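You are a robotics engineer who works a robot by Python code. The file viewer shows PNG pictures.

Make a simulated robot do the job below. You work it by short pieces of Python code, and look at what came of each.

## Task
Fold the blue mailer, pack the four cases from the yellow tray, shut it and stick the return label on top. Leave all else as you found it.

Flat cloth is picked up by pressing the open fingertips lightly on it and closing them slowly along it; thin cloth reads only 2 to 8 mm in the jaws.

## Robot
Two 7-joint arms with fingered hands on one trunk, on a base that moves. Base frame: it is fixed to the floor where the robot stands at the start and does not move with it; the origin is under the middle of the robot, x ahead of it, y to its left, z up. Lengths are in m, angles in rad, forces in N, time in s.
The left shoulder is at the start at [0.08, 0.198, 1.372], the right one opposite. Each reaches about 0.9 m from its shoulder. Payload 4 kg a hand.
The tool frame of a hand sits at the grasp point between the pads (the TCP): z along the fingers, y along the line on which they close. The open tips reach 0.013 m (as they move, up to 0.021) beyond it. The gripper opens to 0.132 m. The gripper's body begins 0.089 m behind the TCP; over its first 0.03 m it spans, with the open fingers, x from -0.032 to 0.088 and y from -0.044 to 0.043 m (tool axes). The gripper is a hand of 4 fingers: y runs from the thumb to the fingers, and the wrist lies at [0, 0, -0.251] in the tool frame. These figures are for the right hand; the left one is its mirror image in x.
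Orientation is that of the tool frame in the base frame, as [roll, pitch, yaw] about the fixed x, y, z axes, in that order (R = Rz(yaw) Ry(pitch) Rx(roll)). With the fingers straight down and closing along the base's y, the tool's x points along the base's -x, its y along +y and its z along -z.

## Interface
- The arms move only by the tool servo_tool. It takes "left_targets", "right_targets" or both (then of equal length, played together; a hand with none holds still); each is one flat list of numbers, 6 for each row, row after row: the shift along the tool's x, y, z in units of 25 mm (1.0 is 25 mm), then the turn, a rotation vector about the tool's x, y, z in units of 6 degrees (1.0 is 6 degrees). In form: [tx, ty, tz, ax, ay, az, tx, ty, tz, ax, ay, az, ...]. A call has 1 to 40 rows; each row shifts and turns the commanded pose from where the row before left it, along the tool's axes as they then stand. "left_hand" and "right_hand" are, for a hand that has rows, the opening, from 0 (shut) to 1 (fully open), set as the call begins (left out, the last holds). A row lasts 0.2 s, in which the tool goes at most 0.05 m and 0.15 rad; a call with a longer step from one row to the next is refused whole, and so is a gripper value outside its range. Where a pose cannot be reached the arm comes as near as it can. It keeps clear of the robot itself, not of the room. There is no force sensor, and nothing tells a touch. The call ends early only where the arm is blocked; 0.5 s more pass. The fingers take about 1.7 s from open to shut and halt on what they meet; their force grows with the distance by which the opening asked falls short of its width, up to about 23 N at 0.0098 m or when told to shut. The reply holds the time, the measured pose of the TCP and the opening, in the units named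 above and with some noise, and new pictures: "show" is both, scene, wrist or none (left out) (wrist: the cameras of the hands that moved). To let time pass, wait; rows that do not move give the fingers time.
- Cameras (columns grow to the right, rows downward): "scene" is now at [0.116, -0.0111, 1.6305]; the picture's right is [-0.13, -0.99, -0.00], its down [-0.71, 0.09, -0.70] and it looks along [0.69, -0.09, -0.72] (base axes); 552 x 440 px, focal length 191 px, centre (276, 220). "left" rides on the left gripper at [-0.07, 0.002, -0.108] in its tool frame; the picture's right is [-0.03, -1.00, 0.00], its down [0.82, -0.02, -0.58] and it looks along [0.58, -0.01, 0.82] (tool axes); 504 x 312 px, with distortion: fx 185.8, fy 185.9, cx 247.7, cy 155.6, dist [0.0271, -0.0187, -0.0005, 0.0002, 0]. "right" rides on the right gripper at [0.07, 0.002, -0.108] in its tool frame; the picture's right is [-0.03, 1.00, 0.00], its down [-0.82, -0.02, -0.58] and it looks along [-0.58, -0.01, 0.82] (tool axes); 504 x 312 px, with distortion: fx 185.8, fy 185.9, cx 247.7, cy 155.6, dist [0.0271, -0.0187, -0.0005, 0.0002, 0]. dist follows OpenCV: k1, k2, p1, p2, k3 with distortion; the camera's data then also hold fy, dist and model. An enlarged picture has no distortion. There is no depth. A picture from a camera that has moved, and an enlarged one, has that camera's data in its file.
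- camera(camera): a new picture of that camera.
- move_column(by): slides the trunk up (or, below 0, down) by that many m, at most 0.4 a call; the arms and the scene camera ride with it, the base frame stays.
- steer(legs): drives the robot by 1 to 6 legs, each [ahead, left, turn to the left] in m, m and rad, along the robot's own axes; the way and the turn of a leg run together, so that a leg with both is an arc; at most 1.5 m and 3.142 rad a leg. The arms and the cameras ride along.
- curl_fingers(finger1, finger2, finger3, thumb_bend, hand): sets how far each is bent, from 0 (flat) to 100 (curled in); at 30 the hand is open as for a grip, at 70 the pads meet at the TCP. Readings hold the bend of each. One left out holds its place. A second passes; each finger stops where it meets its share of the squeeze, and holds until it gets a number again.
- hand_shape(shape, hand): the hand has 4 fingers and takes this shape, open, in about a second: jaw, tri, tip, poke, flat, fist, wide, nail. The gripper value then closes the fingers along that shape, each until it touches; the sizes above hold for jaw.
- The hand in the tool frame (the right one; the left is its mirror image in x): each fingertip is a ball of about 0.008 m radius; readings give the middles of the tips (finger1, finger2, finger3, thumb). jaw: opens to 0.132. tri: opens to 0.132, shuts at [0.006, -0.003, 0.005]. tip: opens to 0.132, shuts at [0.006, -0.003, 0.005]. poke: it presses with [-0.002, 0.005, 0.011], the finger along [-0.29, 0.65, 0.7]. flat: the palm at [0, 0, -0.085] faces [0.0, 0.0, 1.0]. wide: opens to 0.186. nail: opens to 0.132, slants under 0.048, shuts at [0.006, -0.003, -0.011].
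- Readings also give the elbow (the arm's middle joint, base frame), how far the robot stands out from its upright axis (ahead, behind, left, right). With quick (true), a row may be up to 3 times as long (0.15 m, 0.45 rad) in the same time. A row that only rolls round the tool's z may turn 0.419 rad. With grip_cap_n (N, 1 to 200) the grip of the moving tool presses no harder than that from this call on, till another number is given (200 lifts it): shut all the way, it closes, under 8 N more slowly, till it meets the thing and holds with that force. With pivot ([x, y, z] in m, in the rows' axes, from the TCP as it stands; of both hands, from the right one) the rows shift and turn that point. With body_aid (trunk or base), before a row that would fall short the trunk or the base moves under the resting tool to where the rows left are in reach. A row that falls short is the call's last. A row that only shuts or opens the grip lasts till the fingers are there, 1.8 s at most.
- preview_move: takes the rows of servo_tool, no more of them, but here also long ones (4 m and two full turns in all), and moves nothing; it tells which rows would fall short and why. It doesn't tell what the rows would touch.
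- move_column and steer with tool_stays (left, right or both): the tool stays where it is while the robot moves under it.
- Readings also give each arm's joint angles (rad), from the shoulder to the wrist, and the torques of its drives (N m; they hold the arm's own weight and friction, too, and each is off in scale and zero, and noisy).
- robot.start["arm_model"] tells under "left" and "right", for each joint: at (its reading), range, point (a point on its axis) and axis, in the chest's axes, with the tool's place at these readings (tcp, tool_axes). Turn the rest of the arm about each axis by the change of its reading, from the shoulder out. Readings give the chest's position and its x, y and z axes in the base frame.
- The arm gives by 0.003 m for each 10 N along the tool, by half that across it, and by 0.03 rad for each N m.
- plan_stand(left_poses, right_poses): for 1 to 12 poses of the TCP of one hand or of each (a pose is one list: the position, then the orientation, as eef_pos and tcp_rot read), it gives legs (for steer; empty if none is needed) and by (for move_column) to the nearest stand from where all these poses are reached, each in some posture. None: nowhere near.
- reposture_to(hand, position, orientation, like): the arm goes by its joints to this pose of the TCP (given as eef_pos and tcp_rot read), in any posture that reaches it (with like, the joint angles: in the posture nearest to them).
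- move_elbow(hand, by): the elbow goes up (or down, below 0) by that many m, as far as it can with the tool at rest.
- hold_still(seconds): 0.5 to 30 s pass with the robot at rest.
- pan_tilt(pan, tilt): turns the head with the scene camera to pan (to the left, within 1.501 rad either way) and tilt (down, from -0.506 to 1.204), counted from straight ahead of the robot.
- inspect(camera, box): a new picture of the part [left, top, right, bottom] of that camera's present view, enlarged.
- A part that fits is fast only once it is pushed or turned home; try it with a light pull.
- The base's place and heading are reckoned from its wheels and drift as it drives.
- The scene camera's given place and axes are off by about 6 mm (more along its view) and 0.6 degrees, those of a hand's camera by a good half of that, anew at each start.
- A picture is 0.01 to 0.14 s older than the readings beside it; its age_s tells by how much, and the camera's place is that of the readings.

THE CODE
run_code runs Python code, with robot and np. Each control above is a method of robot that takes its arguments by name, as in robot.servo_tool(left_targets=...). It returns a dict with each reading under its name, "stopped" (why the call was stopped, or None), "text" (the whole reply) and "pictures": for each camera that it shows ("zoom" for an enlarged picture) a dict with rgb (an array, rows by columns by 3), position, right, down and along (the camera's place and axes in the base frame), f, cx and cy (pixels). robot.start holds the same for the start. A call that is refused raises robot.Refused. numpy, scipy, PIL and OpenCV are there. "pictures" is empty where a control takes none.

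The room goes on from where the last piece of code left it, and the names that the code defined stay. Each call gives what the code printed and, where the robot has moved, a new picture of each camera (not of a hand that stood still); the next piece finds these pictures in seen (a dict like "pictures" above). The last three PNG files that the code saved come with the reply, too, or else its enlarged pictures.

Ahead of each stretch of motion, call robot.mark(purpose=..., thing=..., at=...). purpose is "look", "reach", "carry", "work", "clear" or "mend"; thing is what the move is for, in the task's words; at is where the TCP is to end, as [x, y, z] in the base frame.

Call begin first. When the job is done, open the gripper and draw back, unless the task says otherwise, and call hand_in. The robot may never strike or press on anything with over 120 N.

Request:
begin()

```text
The code runs in /workdir/runs/start0.
time: 0.0
left_eef_pos: [0.3801, 0.0825, 1.0323]
left_tcp_rot: [3.141, -0.003, 3.141]
left_grip_width: 0.1319
left_shape: jaw
left_bend: [30.0, 30.0, 30.0, 30.0]
left_fingertips: [[-0.0183, 0.0745, 0.0053], [0.018, 0.0735, 0.0053], [0.0183, -0.0739, 0.0046], [-0.0182, -0.0746, 0.0052]]
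left_joint angles: [-0.368, -0.784, 1.66, 1.182, 1.857, 2.848, -2.487]
left_joint torques: [-0.51, 5.44, 11.69, 6.37, 0.08, 0.01, 0.13]
left_elbow: [0.1098, 0.1856, 1.1706]
right_eef_pos: [0.3985, -0.2302, 1.0318]
right_tcp_rot: [-3.141, -0.002, 3.141]
right_grip_width: 0.1319
right_shape: jaw
right_bend: [30.0, 30.0, 30.0, 30.0]
right_fingertips: [[0.0188, 0.0739, 0.005], [-0.0175, 0.0731, 0.0046], [-0.0184, -0.0743, 0.0052], [0.0182, -0.0745, 0.0043]]
right_joint angles: [0.101, -0.792, 1.66, 1.192, 1.854, 2.852, 0.183]
right_joint torques: [-0.55, 7.27, 8.97, 6.15, -0.01, 0.13, -0.14]
right_elbow: [0.1115, -0.201, 1.1712]
trunk travel left (down, up): [-0.781, 0.059]
robot x, y, heading: [0.0026, 0.0043, -0.004]
stands out: [0.475, 0.275, 0.312, 0.313]
chest position: [0.0019, -0.0003, 1.3711]
chest axes: [[1.0, 0.0, -0.0011], [0.0, 1.0, 0.0003], [0.0011, -0.0003, 1.0]]
head pan, tilt: [-0.127, 0.799]
at 0 s; pictures: scene, right, left
```

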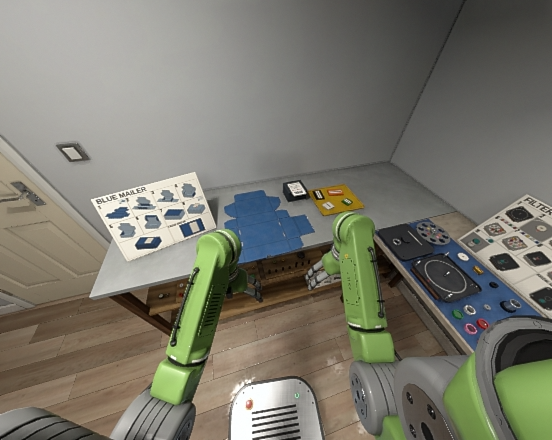

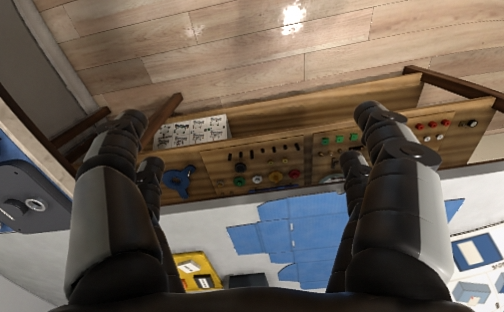

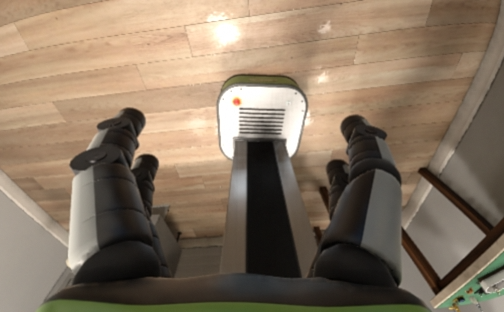

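```python
import json
from PIL import Image
print({k:(v if k not in('pictures','text') else '...') for k,v in robot.start.items()})
def save(p,name,s=1):
    im=Image.fromarray(p['rgb'] if isinstance(p,dict) else p)
    if s!=1: im=im.resize((int(im.width*s),int(im.height*s)),Image.LANCZOS)
    im.save(name)
r=robot.inspect(camera='scene',box=[85,165,225,270]); z1=r['pictures']['zoom']; save(z1,'z1.png')
r=robot.inspect(camera='scene',box=[210,175,330,275]); z2=r['pictures']['zoom']; save(z2,'z2.png')
r=robot.inspect(camera='scene',box=[275,165,375,230]); z3=r['pictures']['zoom']; save(z3,'z3.png')
print(z1['rgb'].shape,{k:v for k,v in z1.items() if k!='rgb'})
print(r['text'])
```

```text
{'stopped': None, 'text': '...', 'time': 0.0, 'left_eef_pos': [0.3801, 0.0825, 1.0323], 'left_tcp_rot': [3.141, -0.003, 3.141], 'left_grip_width': 0.1319, 'left_shape': 'jaw', 'left_bend': [30.0, 30.0, 30.0, 30.0], 'left_fingertips': [[-0.0183, 0.0745, 0.0053], [0.018, 0.0735, 0.0053], [0.0183, -0.0739, 0.0046], [-0.0182, -0.0746, 0.0052]], 'left_joint angles': [-0.368, -0.784, 1.66, 1.182, 1.857, 2.848, -2.487], 'left_joint torques': [-0.51, 5.44, 11.69, 6.37, 0.08, 0.01, 0.13], 'left_elbow': [0.1098, 0.1856, 1.1706], 'right_eef_pos': [0.3985, -0.2302, 1.0318], 'right_tcp_rot': [-3.141, -0.002, 3.141], 'right_grip_width': 0.1319, 'right_shape': 'jaw', 'right_bend': [30.0, 30.0, 30.0, 30.0], 'right_fingertips': [[0.0188, 0.0739, 0.005], [-0.0175, 0.0731, 0.0046], [-0.0184, -0.0743, 0.0052], [0.0182, -0.0745, 0.0043]], 'right_joint angles': [0.101, -0.792, 1.66, 1.192, 1.854, 2.852, 0.183], 'right_joint torques': [-0.55, 7.27, 8.97, 6.15, -0.01, 0.13, -0.14], 'right_elbow': [0.1115, -0.201, 1.1712], 'trunk travel left (down, up)': [-0.781, 0.059], 'robot x, y, heading': [0.0026, 0.0043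, -0.004], 'stands out': [0.475, 0.275, 0.312, 0.313], 'chest position': [0.0019, -0.0003, 1.3711], 'chest axes': [[1.0, 0.0, -0.0011], [0.0, 1.0, 0.0003], [0.0011, -0.0003, 1.0]], 'head pan, tilt': [-0.127, 0.799], 'pictures': '...', 'arm_model': {'left': {'at': [-0.36774, -0.78383, 1.65998, 1.18159, 1.8572, 2.8489, -2.48727], 'range': [[-1.8675, 1.8675], [-1.15192, 2.16421], [-0.45379, 1.65806], [0.03491, 2.56563], [-2.86234, 2.86234], [-2.86234, 2.86234], [-3.00197, 3.00197]], 'point': [[0.0783, 0.1979, 0.1002], [0.0784, 0.1979, 0.0002], [-0.032, 0.2405, -0.1189], [0.11, 0.1858, -0.1985], [0.2062, 0.1487, -0.1846], [0.3772, 0.0828, -0.0873], [0.3773, 0.0827, -0.1573]], 'axis': [[-0.0011, 0.0003, 1.0], [-0.3596, -0.9331, -0.0002], [-0.3596, -0.9331, -0.0002], [-0.3596, -0.9331, -0.0002], [-0.8241, 0.3177, -0.469], [-0.6878, 0.5272, 0.4991], [-0.0014, 0.0003, 1.0]], 'slides': [False, False, False, False, False, False, False], 'tcp': [0.3775, 0.0827, -0.3386], 'tool_axes': [[-1.0, -0.0001, -0.0014], [-0.0001, 1.0, -0.0003], [0.0014, -0.0003, -1.0]]}, 'right': {'at': [0.10036, -0.79308, 1.65998, 1.19136, 1.85424, 2.85222, 0.18309], 'range': [[-1.8675, 1.8675], [-1.15192, 2.16421], [-0.45379, 1.65806], [0.03491, 2.56563], [-2.86234, 2.86234], [-2.86234, 2.86234], [-3.00197, 3.00197]], 'point': [[0.0783, -0.1972, 0.1003], [0.0784, -0.1972, 0.0003], [-0.0405, -0.1852, -0.1177], [0.1102, -0.2004, -0.1987], [0.2128, -0.2107, -0.1847], [0.3951, -0.2291, -0.0873], [0.3952, -0.2291, -0.1573]], 'axis': [[0.0011, -0.0003, -1.0], [-0.1002, -0.995, 0.0001], [-0.1002, -0.995, 0.0001], [-0.1002, -0.995, 0.0001], [0.8785, -0.0884, 0.4696], [0.8521, 0.1574, -0.4992], [0.0012, -0.0004, -1.0]], 'slides': [False, False, False, False, False, False, False], 'tcp': [0.3954, -0.2292, -0.3386],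 'tool_axes': [[-1.0, 0.0, -0.0012], [0.0, 1.0, -0.0004], [0.0012, -0.0004, -1.0]]}}}
(440, 552, 3) {'position': array([ 0.116 , -0.0111,  1.6305]), 'right': array([-1.264e-01, -9.920e-01, -1.000e-04]), 'down': array([-0.7114,  0.0907, -0.697 ]), 'along': array([ 0.6914, -0.088 , -0.7171]), 'f': 753.3, 'cx': 753.1, 'cy': 229.9, 'age_s': 0.039}
5.52 times; it has an f, cx and cy of its own
at 0 s; pictures: z1.png, z2.png, z3.png
```

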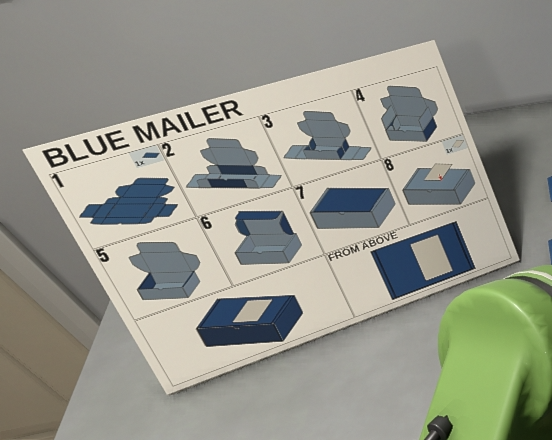

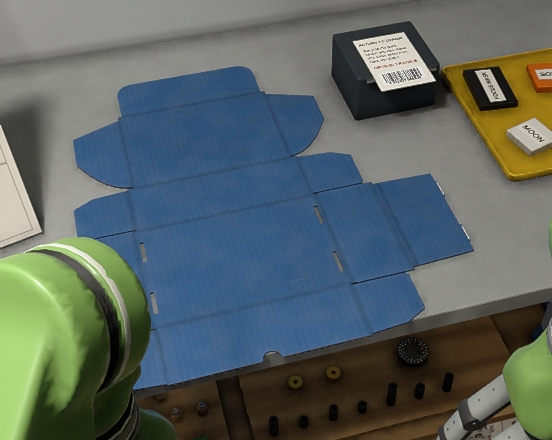

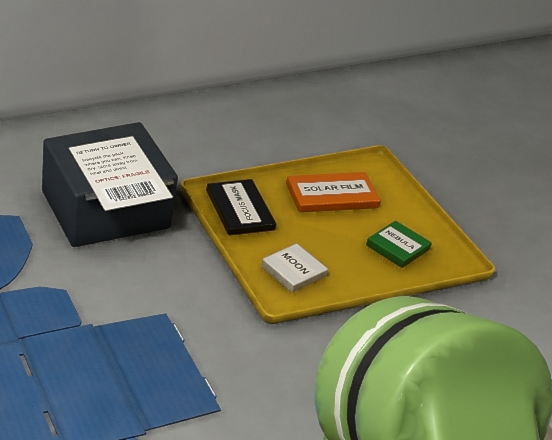

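```python
for i,b in enumerate([[95,185,160,237],[140,175,205,227],[100,210,165,262]]):
    r=robot.inspect(camera='scene',box=b); save(r['pictures']['zoom'],f'z{i+1}.png',2)
```

```text
at 0 s; pictures: z1.png, z2.png, z3.png
```

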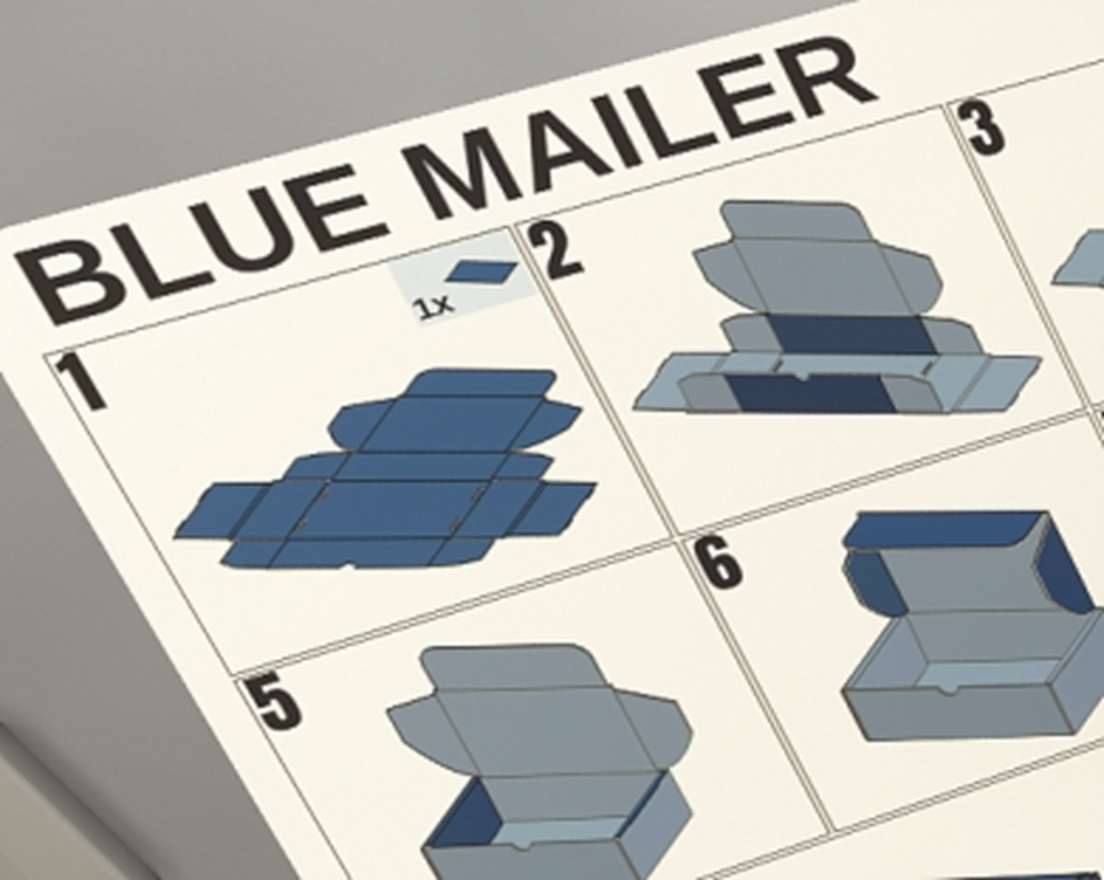

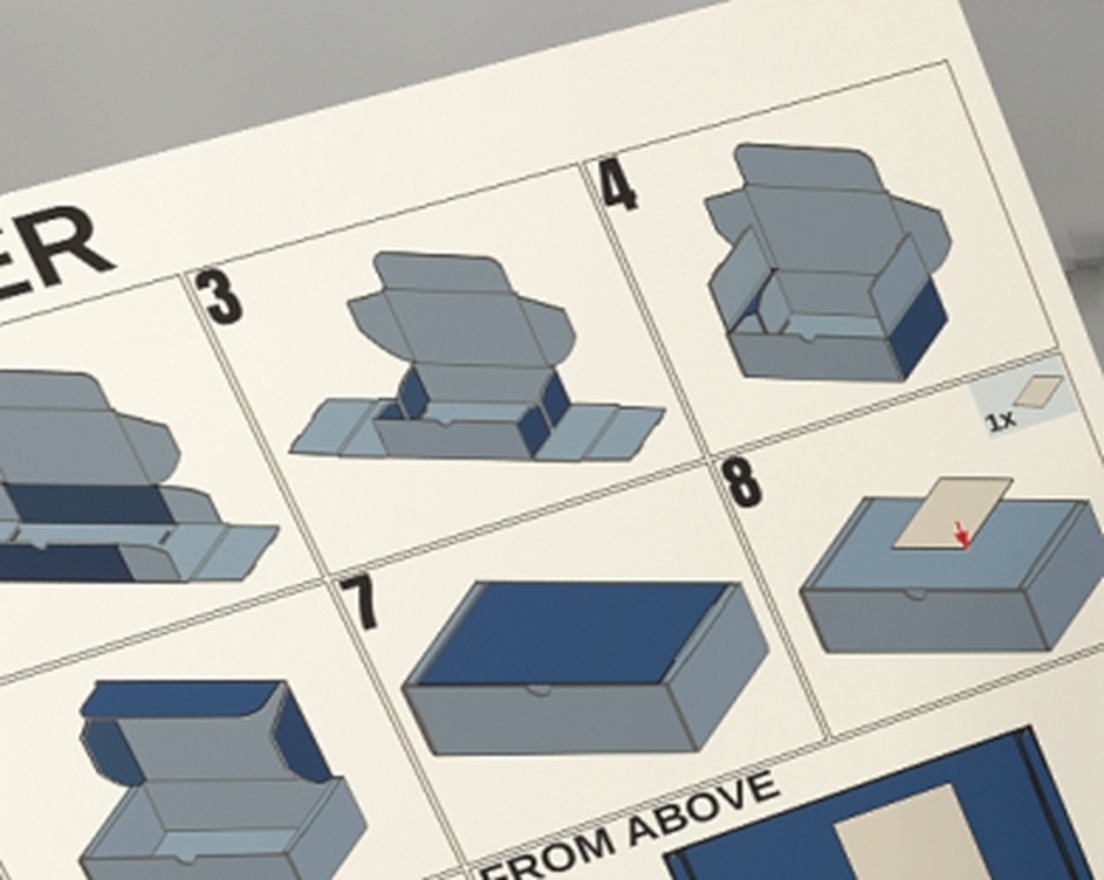

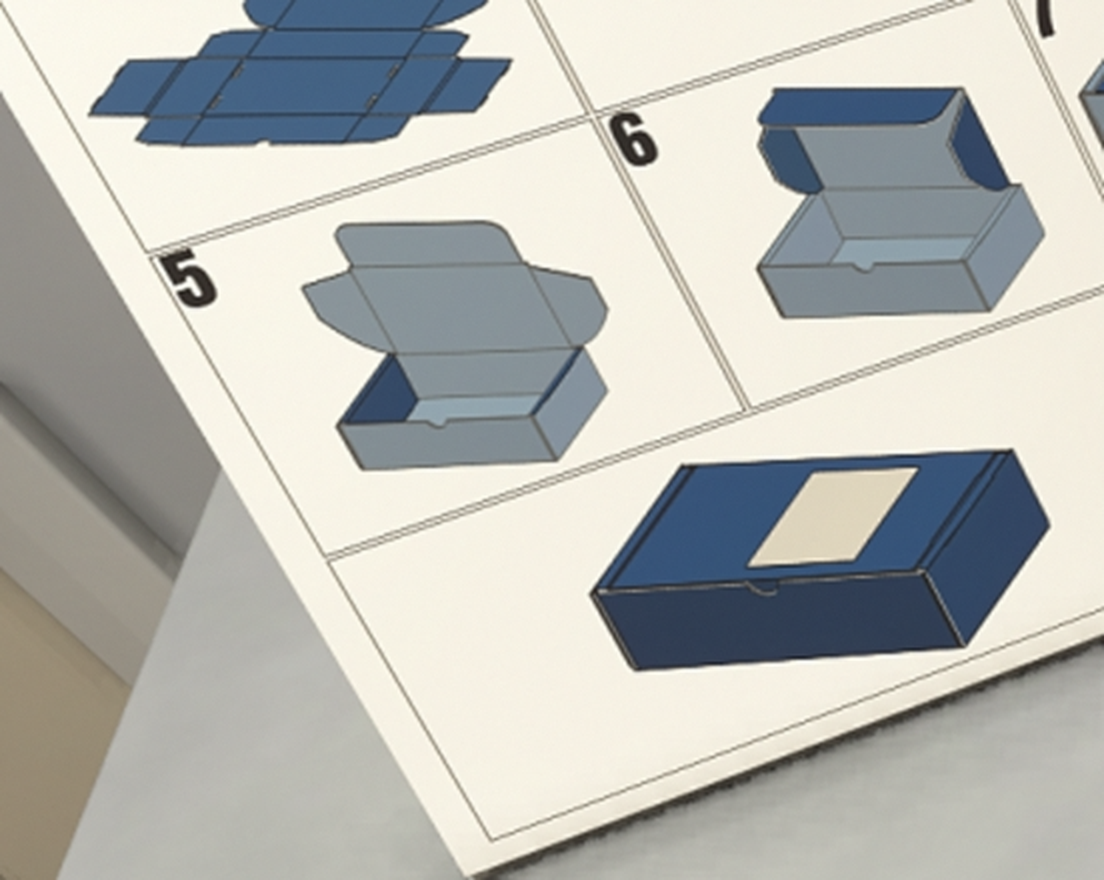

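```python
r=robot.inspect(camera='right',box=[215,180,375,300]); zr=r['pictures']['zoom']; save(zr,'z1.png',2)
r=robot.inspect(camera='scene',box=[215,182,320,270]); zs=r['pictures']['zoom']; save(zs,'z2.png',2)
r=robot.inspect(camera='right',box=[130,210,290,305]); zr2=r['pictures']['zoom']; save(zr2,'z3.png',2)
for z in (zr,zs,zr2): print(z['rgb'].shape,{k:v for k,v in z.items() if k!='rgb'})
print({k:v for k,v in robot.start['pictures']['right'].items() if k!='rgb'})
```

```text
(313, 504, 3) {'position': array([ 0.3275, -0.2289,  1.1411]), 'right': array([ 2.570e-02,  9.997e-01, -2.000e-04]), 'down': array([ 0.8171, -0.0209,  0.5762]), 'along': array([ 0.576 , -0.0149, -0.8173]), 'f': 487.7, 'cx': 129.0, 'cy': -63.7, 'age_s': 0.045}
(440, 552, 3) {'position': array([ 0.116 , -0.0111,  1.6305]), 'right': array([-1.264e-01, -9.920e-01, -1.000e-04]), 'down': array([-0.7114,  0.0907, -0.697 ]), 'along': array([ 0.6914, -0.088 , -0.7171]), 'f': 955.2, 'cx': 318.5, 'cy': 190.0, 'age_s': 0.039}
(313, 504, 3) {'position': array([ 0.3275, -0.2289,  1.1411]), 'right': array([ 2.570e-02,  9.997e-01, -2.000e-04]), 'down': array([ 0.8171, -0.0209,  0.5762]), 'along': array([ 0.576 , -0.0149, -0.8173]), 'f': 588.8, 'cx': 370.3, 'cy': -164.5, 'age_s': 0.045}
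{'position': array([ 0.3275, -0.2289,  1.1411]), 'right': array([ 2.570e-02,  9.997e-01, -2.000e-04]), 'down': array([ 0.8171, -0.0209,  0.5762]), 'along': array([ 0.576 , -0.0149, -0.8173]), 'f': 185.8, 'cx': 247.7, 'cy': 155.6, 'fy': 185.9, 'dist': array([ 0.0271, -0.0187, -0.0005,  0.0002,  0.    ]), 'model': 'radial', 'age_s': 0.045}
at 0 s; pictures: z1.png, z2.png, z3.png
```

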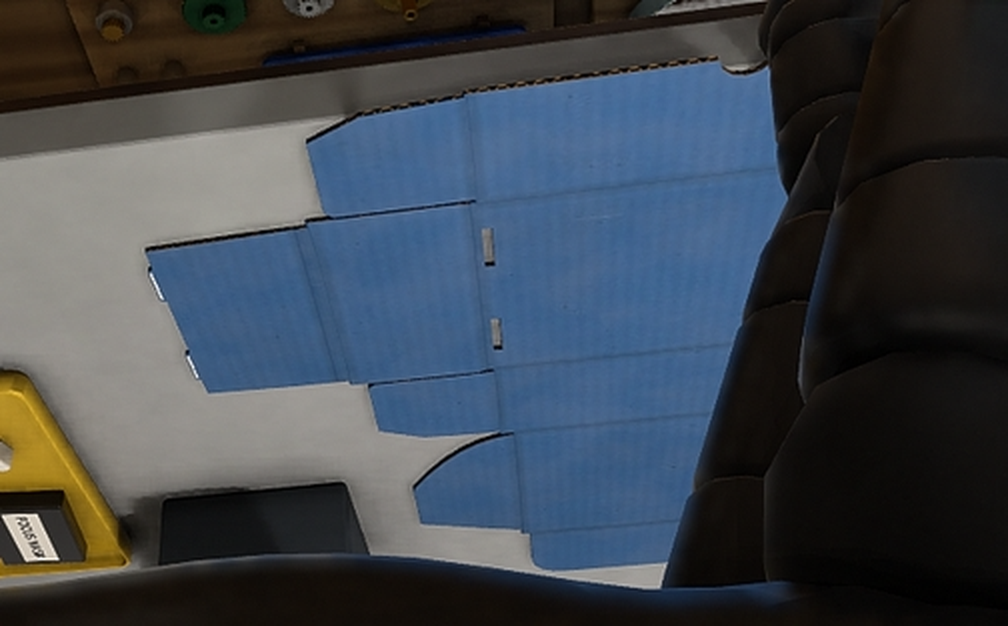

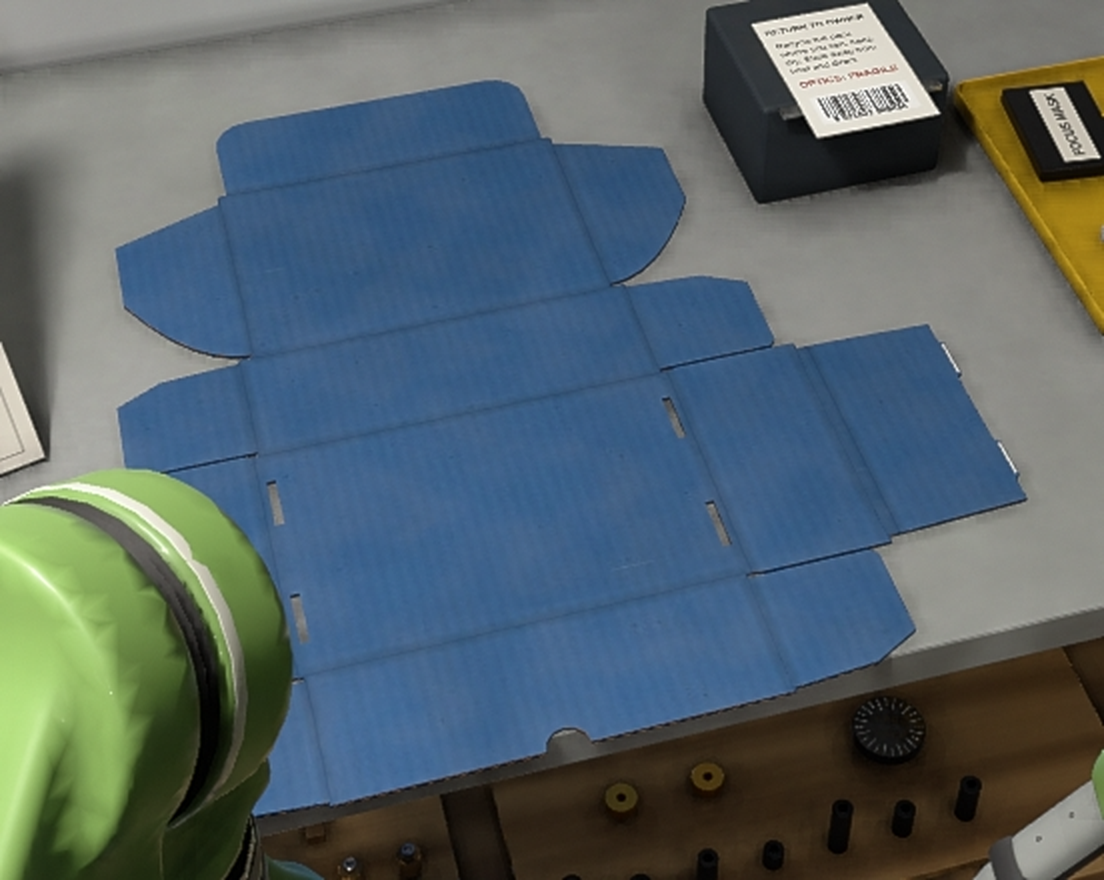

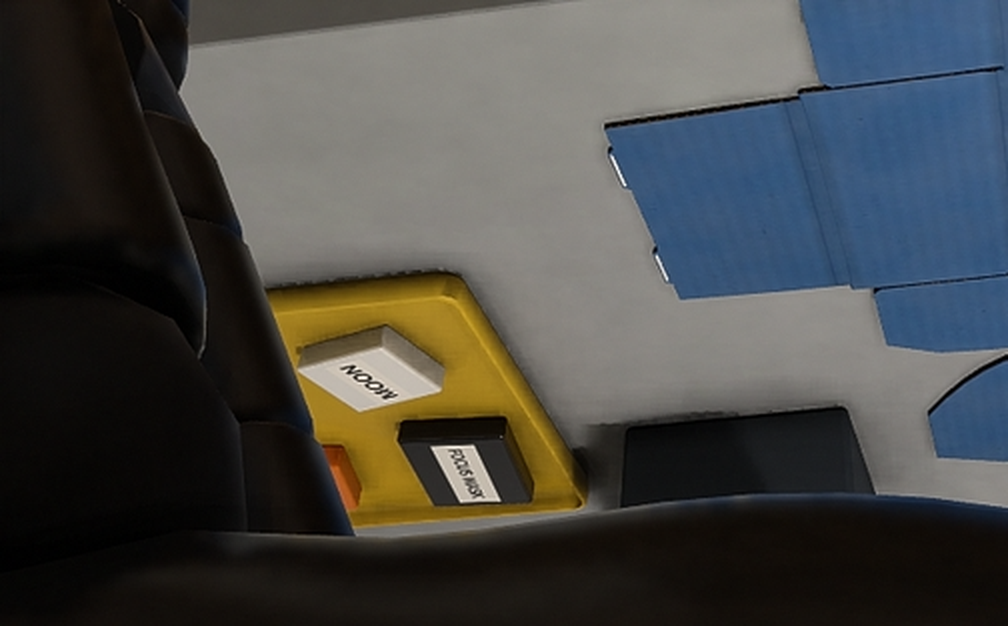

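```python
import cv2
from scipy.spatial.transform import Rotation as Rot
np.set_printoptions(precision=4,suppress=True,linewidth=150)
def ray(p,u,v,s=1):
    u=(u+0.5)/s-0.5 if s!=1 else u; v=(v+0.5)/s-0.5 if s!=1 else v
    if 'dist' in p and p['dist'] is not None:
        K=np.array([[p['f'],0,p['cx']],[0,p.get('fy',p['f']),p['cy']],[0,0,1.]])
        x,y=cv2.undistortPoints(np.array([[[u,v]]],float),K,np.array(p['dist'],float))[0,0]
    else:
        x=(u-p['cx'])/p['f']; y=(v-p['cy'])/p['f']
    d=np.array(p['along'])+x*np.array(p['right'])+y*np.array(p['down'])
    return np.array(p['position'],float),d/np.linalg.norm(d)
def onz(p,u,v,z,s=1):
    o,d=ray(p,u,v,s); return o+d*(z-o[2])/d[2]
def tri(*rays):
    A=np.zeros((3,3));b=np.zeros(3)
    for o,d in rays:
        M=np.eye(3)-np.outer(d,d);A+=M;b+=M@o
    x=np.linalg.solve(A,b)
    return x,[round(float(np.linalg.norm(np.cross(x-o,d))),4) for o,d in rays]
def proj(p,X,s=1):
    X=np.atleast_2d(X)-np.array(p['position'])
    c=np.stack([X@np.array(p['right']),X@np.array(p['down']),X@np.array(p['along'])],1)
    x=c[:,0]/c[:,2];y=c[:,1]/c[:,2]
    if 'dist' in p and p['dist'] is not None:
        k1,k2,p1,p2,k3=p['dist'];r2=x*x+y*y;g=1+k1*r2+k2*r2**2+k3*r2**3
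        x,y=x*g+2*p1*x*y+p2*(r2+2*x*x),y*g+p1*(r2+2*y*y)+2*p2*x*y
    uv=np.stack([p['f']*x+p['cx'],p.get('fy',p['f'])*y+p['cy']],1)
    return (uv+0.5)*s-0.5
pairs={'slotRn':((719,523),(488,246)),'slotRf':((673,417),(496,333)),'inRn':((1026,498),(147,250)),'inRf':((928,325),(209,392)),'earFR':((914,630),(307,143)),'cornFR':((752,573),(475,203)),'cornBR':((662,370),(494,372)),'flapR':((686,198),(413,490)),'lidR':((551,139),(522,532)),'fwR':((795,690),(465,96))}
for k,(a,b) in pairs.items():
    print(k,tri(ray(zs,*a,2),ray(zr,*b,2)))
```

```text
slotRn (array([ 0.7431, -0.1321,  0.8658]), [0.0024, 0.0024])
slotRf (array([ 0.8227, -0.119 ,  0.8638]), [0.0025, 0.0025])
inRn (array([ 0.74  , -0.2945,  0.8665]), [0.0022, 0.0022])
inRf (array([ 0.874 , -0.2729,  0.8662]), [0.0029, 0.0029])
earFR (array([ 0.6629, -0.2176,  0.8674]), [0.0011, 0.0011])
cornFR (array([ 0.7053, -0.1429,  0.8694]), [0.0026, 0.0026])
cornBR (array([ 0.8558, -0.1172,  0.8671]), [0.0028, 0.0028])
flapR (array([ 1.0038, -0.1515,  0.864 ]), [0.0035, 0.0035])
lidR (array([ 1.0724, -0.0743,  0.8628]), [0.0042, 0.0042])
fwR (array([ 0.6347, -0.1529,  0.868 ]), [0.001, 0.001])
at 0 s; pictures: none, as the robot has not moved
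```

```python
def rect(p,z,x0,x1,y0,y1,res=0.001,grid=0.05,O=None,th=0):
    # top view: x up, y left ; optional local frame O, th
    xs=np.arange(x1,x0,-res); ys=np.arange(y1,y0,-res)
    X,Y=np.meshgrid(xs,ys,indexing='ij')
    P=np.stack([X.ravel(),Y.ravel(),np.full(X.size,z)],1)
    if O is not None:
        c,s=np.cos(th),np.sin(th)
        P=np.stack([O[0]+c*P[:,0]-s*P[:,1],O[1]+s*P[:,0]+c*P[:,1],P[:,2]],1)
    uv=proj(p,P).reshape(X.shape+(2,)).astype(np.float32)
    im=cv2.remap(np.ascontiguousarray(p['rgb']),uv[...,0],uv[...,1],cv2.INTER_CUBIC)
    if grid:
        ov=im.copy()
        for x in np.arange(np.ceil(x0/grid)*grid,x1,grid):
            r_=int(round((x1-x)/res)); cv2.line(ov,(0,r_),(im.shape[1],r_),(255,255,0),1); cv2.putText(im,f'{x:.2f}',(2,r_-2),0,0.4,(255,0,0),1);cv2.putText(ov,f'{x:.2f}',(2,r_-2),0,0.4,(255,0,0),1)
        for y in np.arange(np.ceil(y0/grid)*grid,y1,grid):
            c_=int(round((y1-y)/res)); cv2.line(ov,(c_,0),(c_,im.shape[0]),(255,255,0),1); cv2.putText(im,f'{y:.2f}',(c_+2,12),0,0.4,(255,0,0),1);cv2.putText(ov,f'{y:.2f}',(c_+2,12),0,0.4,(255,0,0),1)
        im=cv2.addWeighted(im,0.7,ov,0.3,0)
    return im
r=robot.inspect(camera='scene',box=[160,150,400,290]); zw=r['pictures']['zoom']
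save(rect(zw,0.866,0.5,1.3,-0.75,0.65,0.00125,0.1),'z1.png')
save(rect(zs,0.866,0.6,1.2,-0.35,0.35,0.0007),'z2.png')
pts={'FR':(752,573),'BR':(662,370),'BL':(257,454),'FL':(304,679),'fwR':(795,690),'fwL':(330,804),'bwR':(626,287),'bwL':(241,361),'lidR':(551,139),'lidL':(218,198),'tuckR':(500,81),'tuckL':(240,127),'swRf':(795,345),'swRn':(891,541),'sw2f':(809,348),'inRn':(1026,498),'inRf':(928,325),'earFR':(914,630),'earFR0':(877,551),'earBR':(774,343),'earBR2':(747,281)}
for k,a in pts.items(): print(k,onz(zs,*a,0.866,2))
```

```text
FR [ 0.7104 -0.1454  0.866 ]
BR [ 0.8595 -0.1196  0.866 ]
BL [0.8243 0.1051 0.866 ]
FL [0.6735 0.0809 0.866 ]
fwR [ 0.6371 -0.1539  0.866 ]
fwL [0.602  0.0694 0.866 ]
bwR [ 0.9297 -0.1079  0.866 ]
bwL [0.8966 0.1148 0.866 ]
lidR [ 1.0726 -0.0774  0.866 ]
lidL [1.0411 0.1313 0.866 ]
tuckR [ 1.1373 -0.0499  0.866 ]
tuckL [1.11   0.1191 0.866 ]
swRf [ 0.8697 -0.1973  0.866 ]
swRn [ 0.722  -0.2201  0.866 ]
sw2f [ 0.8663 -0.2047  0.866 ]
inRn [ 0.7416 -0.2969  0.866 ]
inRf [ 0.8761 -0.276   0.866 ]
earFR [ 0.6649 -0.219   0.866 ]
earFR0 [ 0.7164 -0.2115  0.866 ]
earBR [ 0.8728 -0.1857  0.866 ]
earBR2 [ 0.9259 -0.1791  0.866 ]
at 0 s; pictures: z1.png, z2.png
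```

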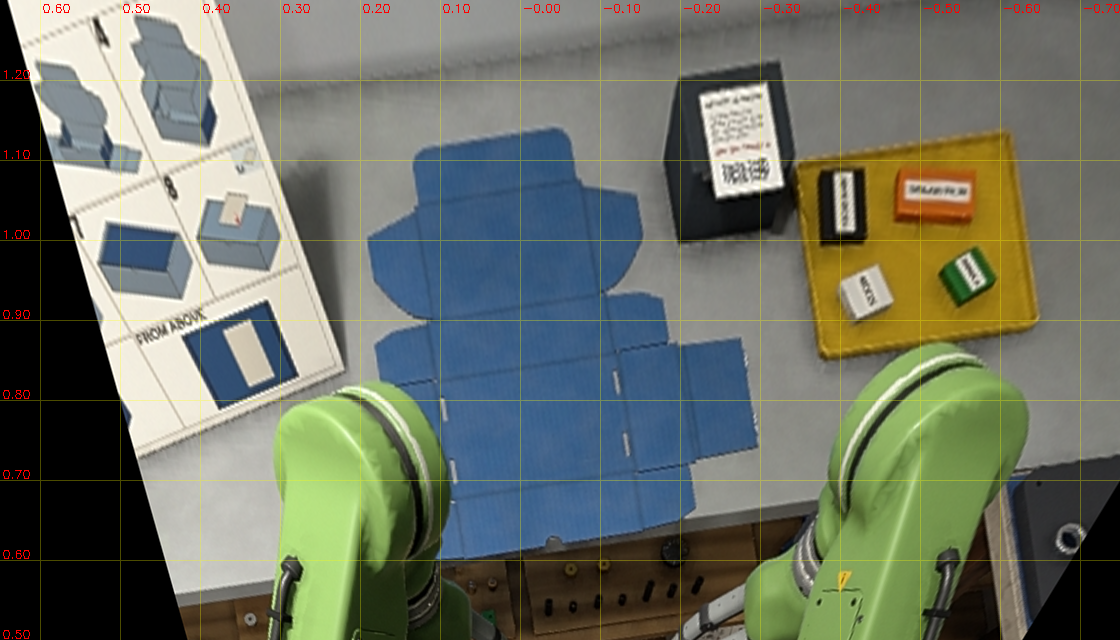

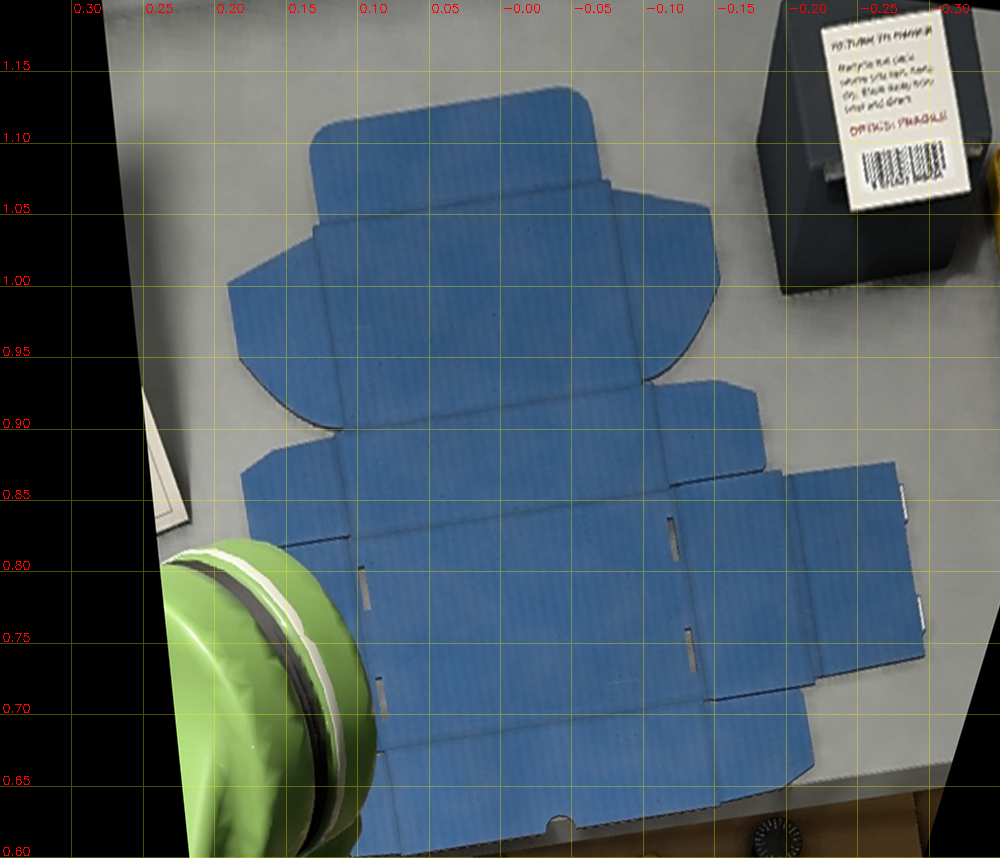

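```python
S=robot.start['pictures']
print('red button',tri(ray(S['scene'],248,404),ray(S['left'],237,101)))
print('base front',tri(ray(S['scene'],268,378),ray(S['left'],263,84)))
r=robot.inspect(camera='scene',box=[80,230,400,440]); zb=r['pictures']['zoom']; save(zb,'z1.png',2)
r=robot.inspect(camera='left',box=[50,85,210,215]); save(r['pictures']['zoom'],'z2.png',2)
r=robot.inspect(camera='scene',box=[290,240,350,300]); save(r['pictures']['zoom'],'z3.png',2)
```

```text
red button (array([0.1408, 0.1313, 0.2455]), [0.002, 0.002])
base front (array([0.2304, 0.015 , 0.277 ]), [0.004, 0.004])
at 0 s; pictures: z1.png, z2.png, z3.png
```

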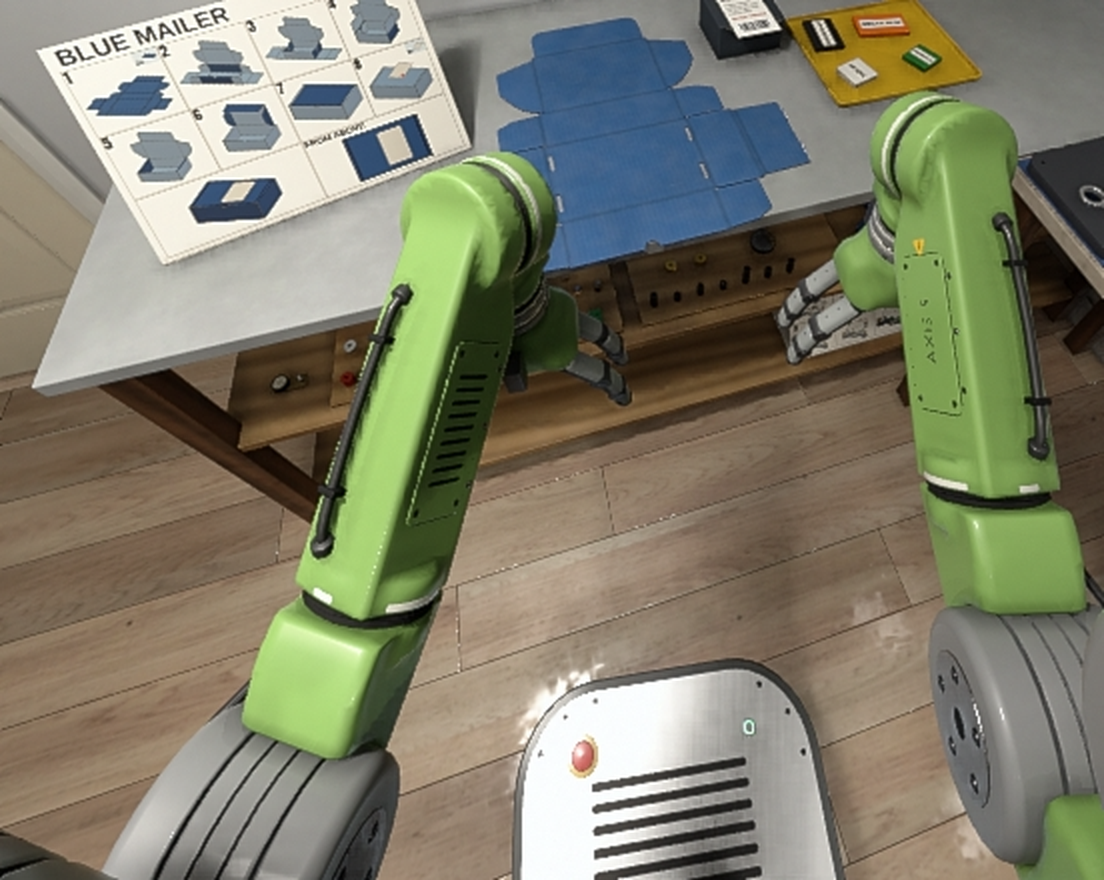

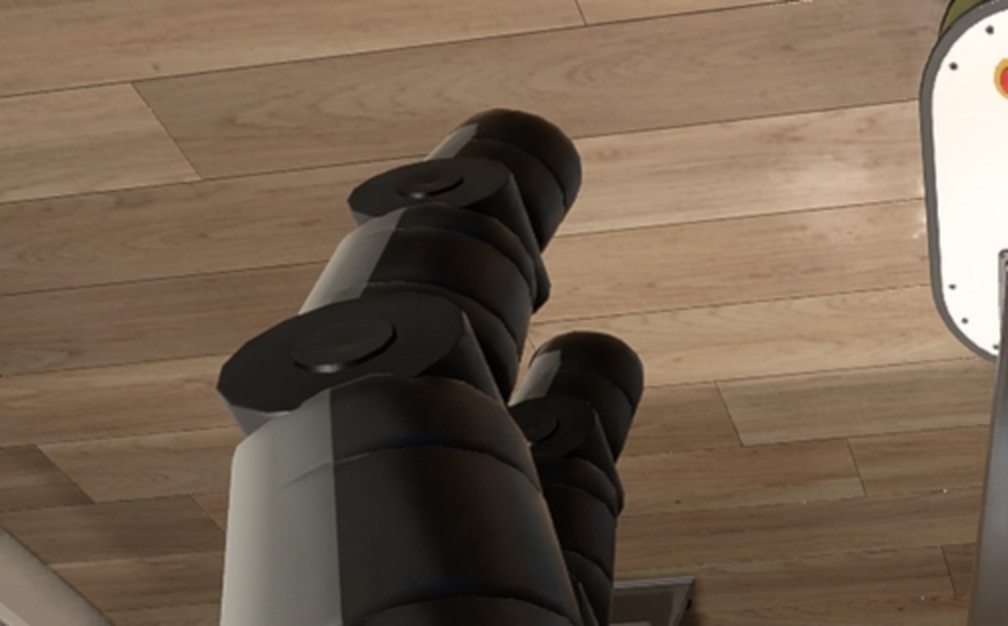

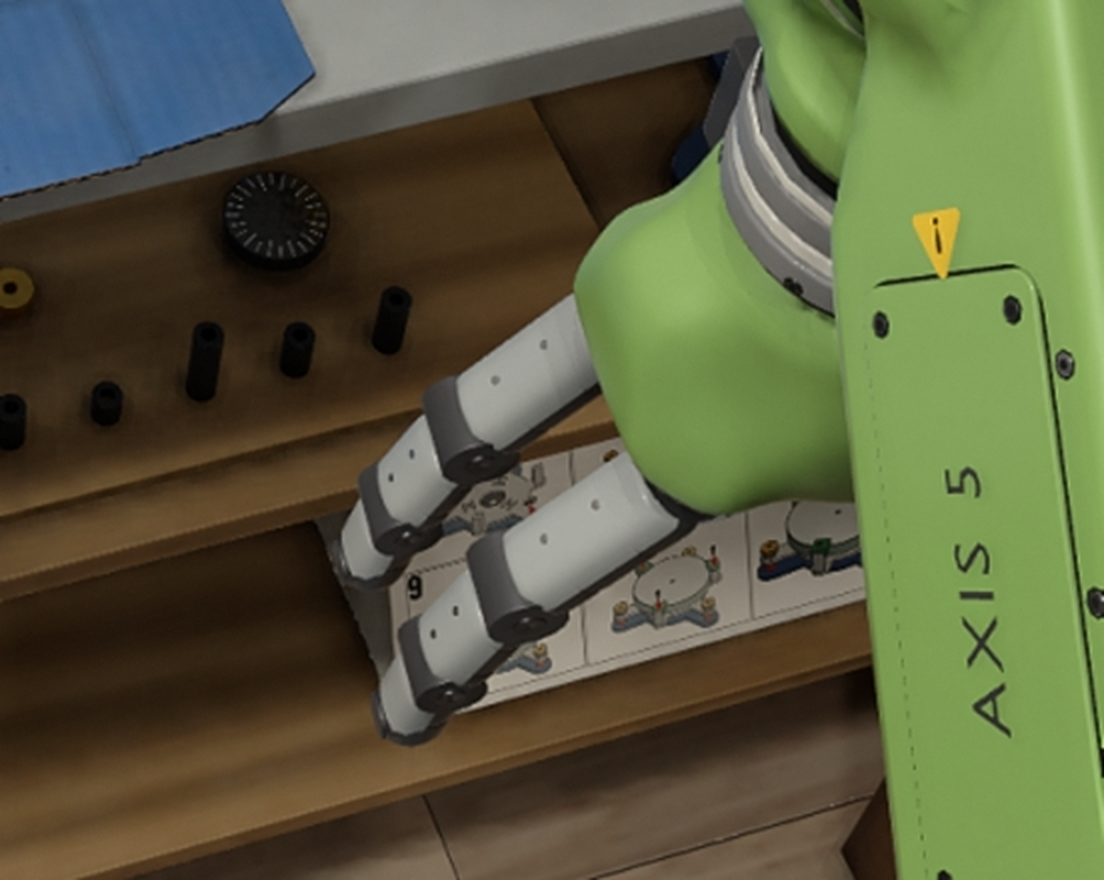

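```python
AM=robot.start['arm_model']
def rotm(ax,a): return Rot.from_rotvec(np.array(ax)/np.linalg.norm(ax)*a).as_matrix()
_AX={h:[np.array(a)/np.linalg.norm(a) for a in AM[h]['axis']] for h in AM}
def _rod(k,a):
    K=np.array([[0,-k[2],k[1]],[k[2],0,-k[0]],[-k[1],k[0],0]]); return np.eye(3)+np.sin(a)*K+(1-np.cos(a))*K@K
def fk(h,q,full=False):
    m=AM[h];R=np.eye(3);t=np.zeros(3);pts=[];axs=[]
    for i in range(7):
        p=np.array(m['point'][i]);pts.append(R@p+t);axs.append(R@_AX[h][i])
        Ri=_rod(_AX[h][i],q[i]-m['at'][i]); t=R@(p-Ri@p)+t; R=R@Ri
    P=R@np.array(m['tcp'])+t; Rt=R@np.array(m['tool_axes']).T
    return (P,Rt,np.array(pts),np.array(axs)) if full else (P,Rt)
def ik(h,P,R,q0,it=60):
    q=np.array(q0,float);lo,hi=np.array(AM[h]['range']).T
    for _ in range(it):
        p,Rt,pts,axs=fk(h,q,True)
        e=np.r_[P-p,0.25*Rot.from_matrix(R@Rt.T).as_rotvec()]
        if np.linalg.norm(e)<3e-4: break
        J=np.vstack([np.cross(axs,p-pts).T,0.25*axs.T])
        for _k in range(3):
            dq=J.T@np.linalg.solve(J@J.T+1e-4*np.eye(6),e)
            bad=((q<=lo+1e-6)&(dq<0))|((q>=hi-1e-6)&(dq>0))
            if not bad.any(): break
            J[:,bad]=0
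        dq*=min(1,0.3/max(abs(dq).max(),1e-9)); q=np.clip(q+dq,lo,hi)
    return q,np.linalg.norm(e)
Rd=np.diag([-1.,1,-1])
for h in ('left','right'):
  for z in (-0.50,-0.56,-0.4):
    print(h,z,[ (x,round(ik(h,np.array([x,0.0,z]),Rd,AM[h]['at'])[1],3)) for x in (0.2,0.25,0.3,0.4,0.5,0.6,0.65,0.7)])
# card
from scipy.optimize import least_squares
c=[(168,394),(521,261),(435,40),(23,149)]
def res(p):
    A=np.array([p[0],p[1],0.866]);u=np.array([np.cos(p[2]),np.sin(p[2]),0]);n=np.array([-u[1],u[0],0])
    v=n*np.cos(p[3])+np.array([0,0,np.sin(p[3])])
    X=np.array([A,A+u*p[4],A+u*p[4]+v*p[5],A+v*p[5]]);res.X=X
    return (proj(z1,X)-np.array(c)).ravel()
s=least_squares(res,[0.65,0.65,-1.2,1,0.45,0.3]);print(s.x,s.fun);print(res.X)
print('edge',onz(zb,33,386,0.864,2),onz(zb,400,290,0.864,2),onz(zb,860,188,0.864,2))
print('shelf',tri(ray(S['scene'],300,283),ray(S['right'],260,135)))
```

```text
left -0.5 [(0.2, np.float64(0.0)), (0.25, np.float64(0.0)), (0.3, np.float64(0.0)), (0.4, np.float64(0.0)), (0.5, np.float64(0.0)), (0.6, np.float64(0.0)), (0.65, np.float64(0.007)), (0.7, np.float64(0.045))]
left -0.56 [(0.2, np.float64(0.0)), (0.25, np.float64(0.0)), (0.3, np.float64(0.0)), (0.4, np.float64(0.0)), (0.5, np.float64(0.0)), (0.6, np.float64(0.0)), (0.65, np.float64(0.03)), (0.7, np.float64(0.068))]
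left -0.4 [(0.2, np.float64(0.0)), (0.25, np.float64(0.0)), (0.3, np.float64(0.0)), (0.4, np.float64(0.0)), (0.5, np.float64(0.0)), (0.6, np.float64(0.0)), (0.65, np.float64(0.0)), (0.7, np.float64(0.021))]
right -0.5 [(0.2, np.float64(0.0)), (0.25, np.float64(0.0)), (0.3, np.float64(0.0)), (0.4, np.float64(0.0)), (0.5, np.float64(0.0)), (0.6, np.float64(0.0)), (0.65, np.float64(0.006)), (0.7, np.float64(0.044))]
right -0.56 [(0.2, np.float64(0.0)), (0.25, np.float64(0.0)), (0.3, np.float64(0.0)), (0.4, np.float64(0.0)), (0.5, np.float64(0.0)), (0.6, np.float64(0.0)), (0.65, np.float64(0.028)), (0.7, np.float64(0.065))]
right -0.4 [(0.2, np.float64(0.0)), (0.25, np.float64(0.0)), (0.3, np.float64(0.0)), (0.4, np.float64(0.0)), (0.5, np.float64(0.0)), (0.6, np.float64(0.0)), (0.65, np.float64(0.0)), (0.7, np.float64(0.021))]
[ 0.6738  0.6065 -1.179   1.0563  0.4217  0.3022] [ 0.0478  0.3635 -0.7393 -0.1439  0.5438 -0.194   0.0624 -0.0496]
[[0.6738 0.6065 0.866 ]
 [0.8349 0.2168 0.866 ]
 [0.9723 0.2736 1.129 ]
 [0.8113 0.6633 1.129 ]]
edge [0.5231 0.6942 0.864 ] [0.5977 0.2899 0.864 ] [ 0.6849 -0.3564  0.864 ]
shelf (array([ 0.5688, -0.1981,  0.6828]), [0.0111, 0.0111])
at 0 s; pictures: none, as the robot has not moved
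```

```python
r=robot.inspect(camera='right',box=[140,60,380,210]); zz=r['pictures']['zoom']; save(zz,'z1.png',2)
r=robot.inspect(camera='scene',box=[230,230,400,330]); zc=r['pictures']['zoom']; save(zc,'z2.png',2)
r=robot.inspect(camera='scene',box=[350,190,552,440]); zd=r['pictures']['zoom']; save(zd,'z3.png',2)
```

```text
at 0 s; pictures: z1.png, z2.png, z3.png
```

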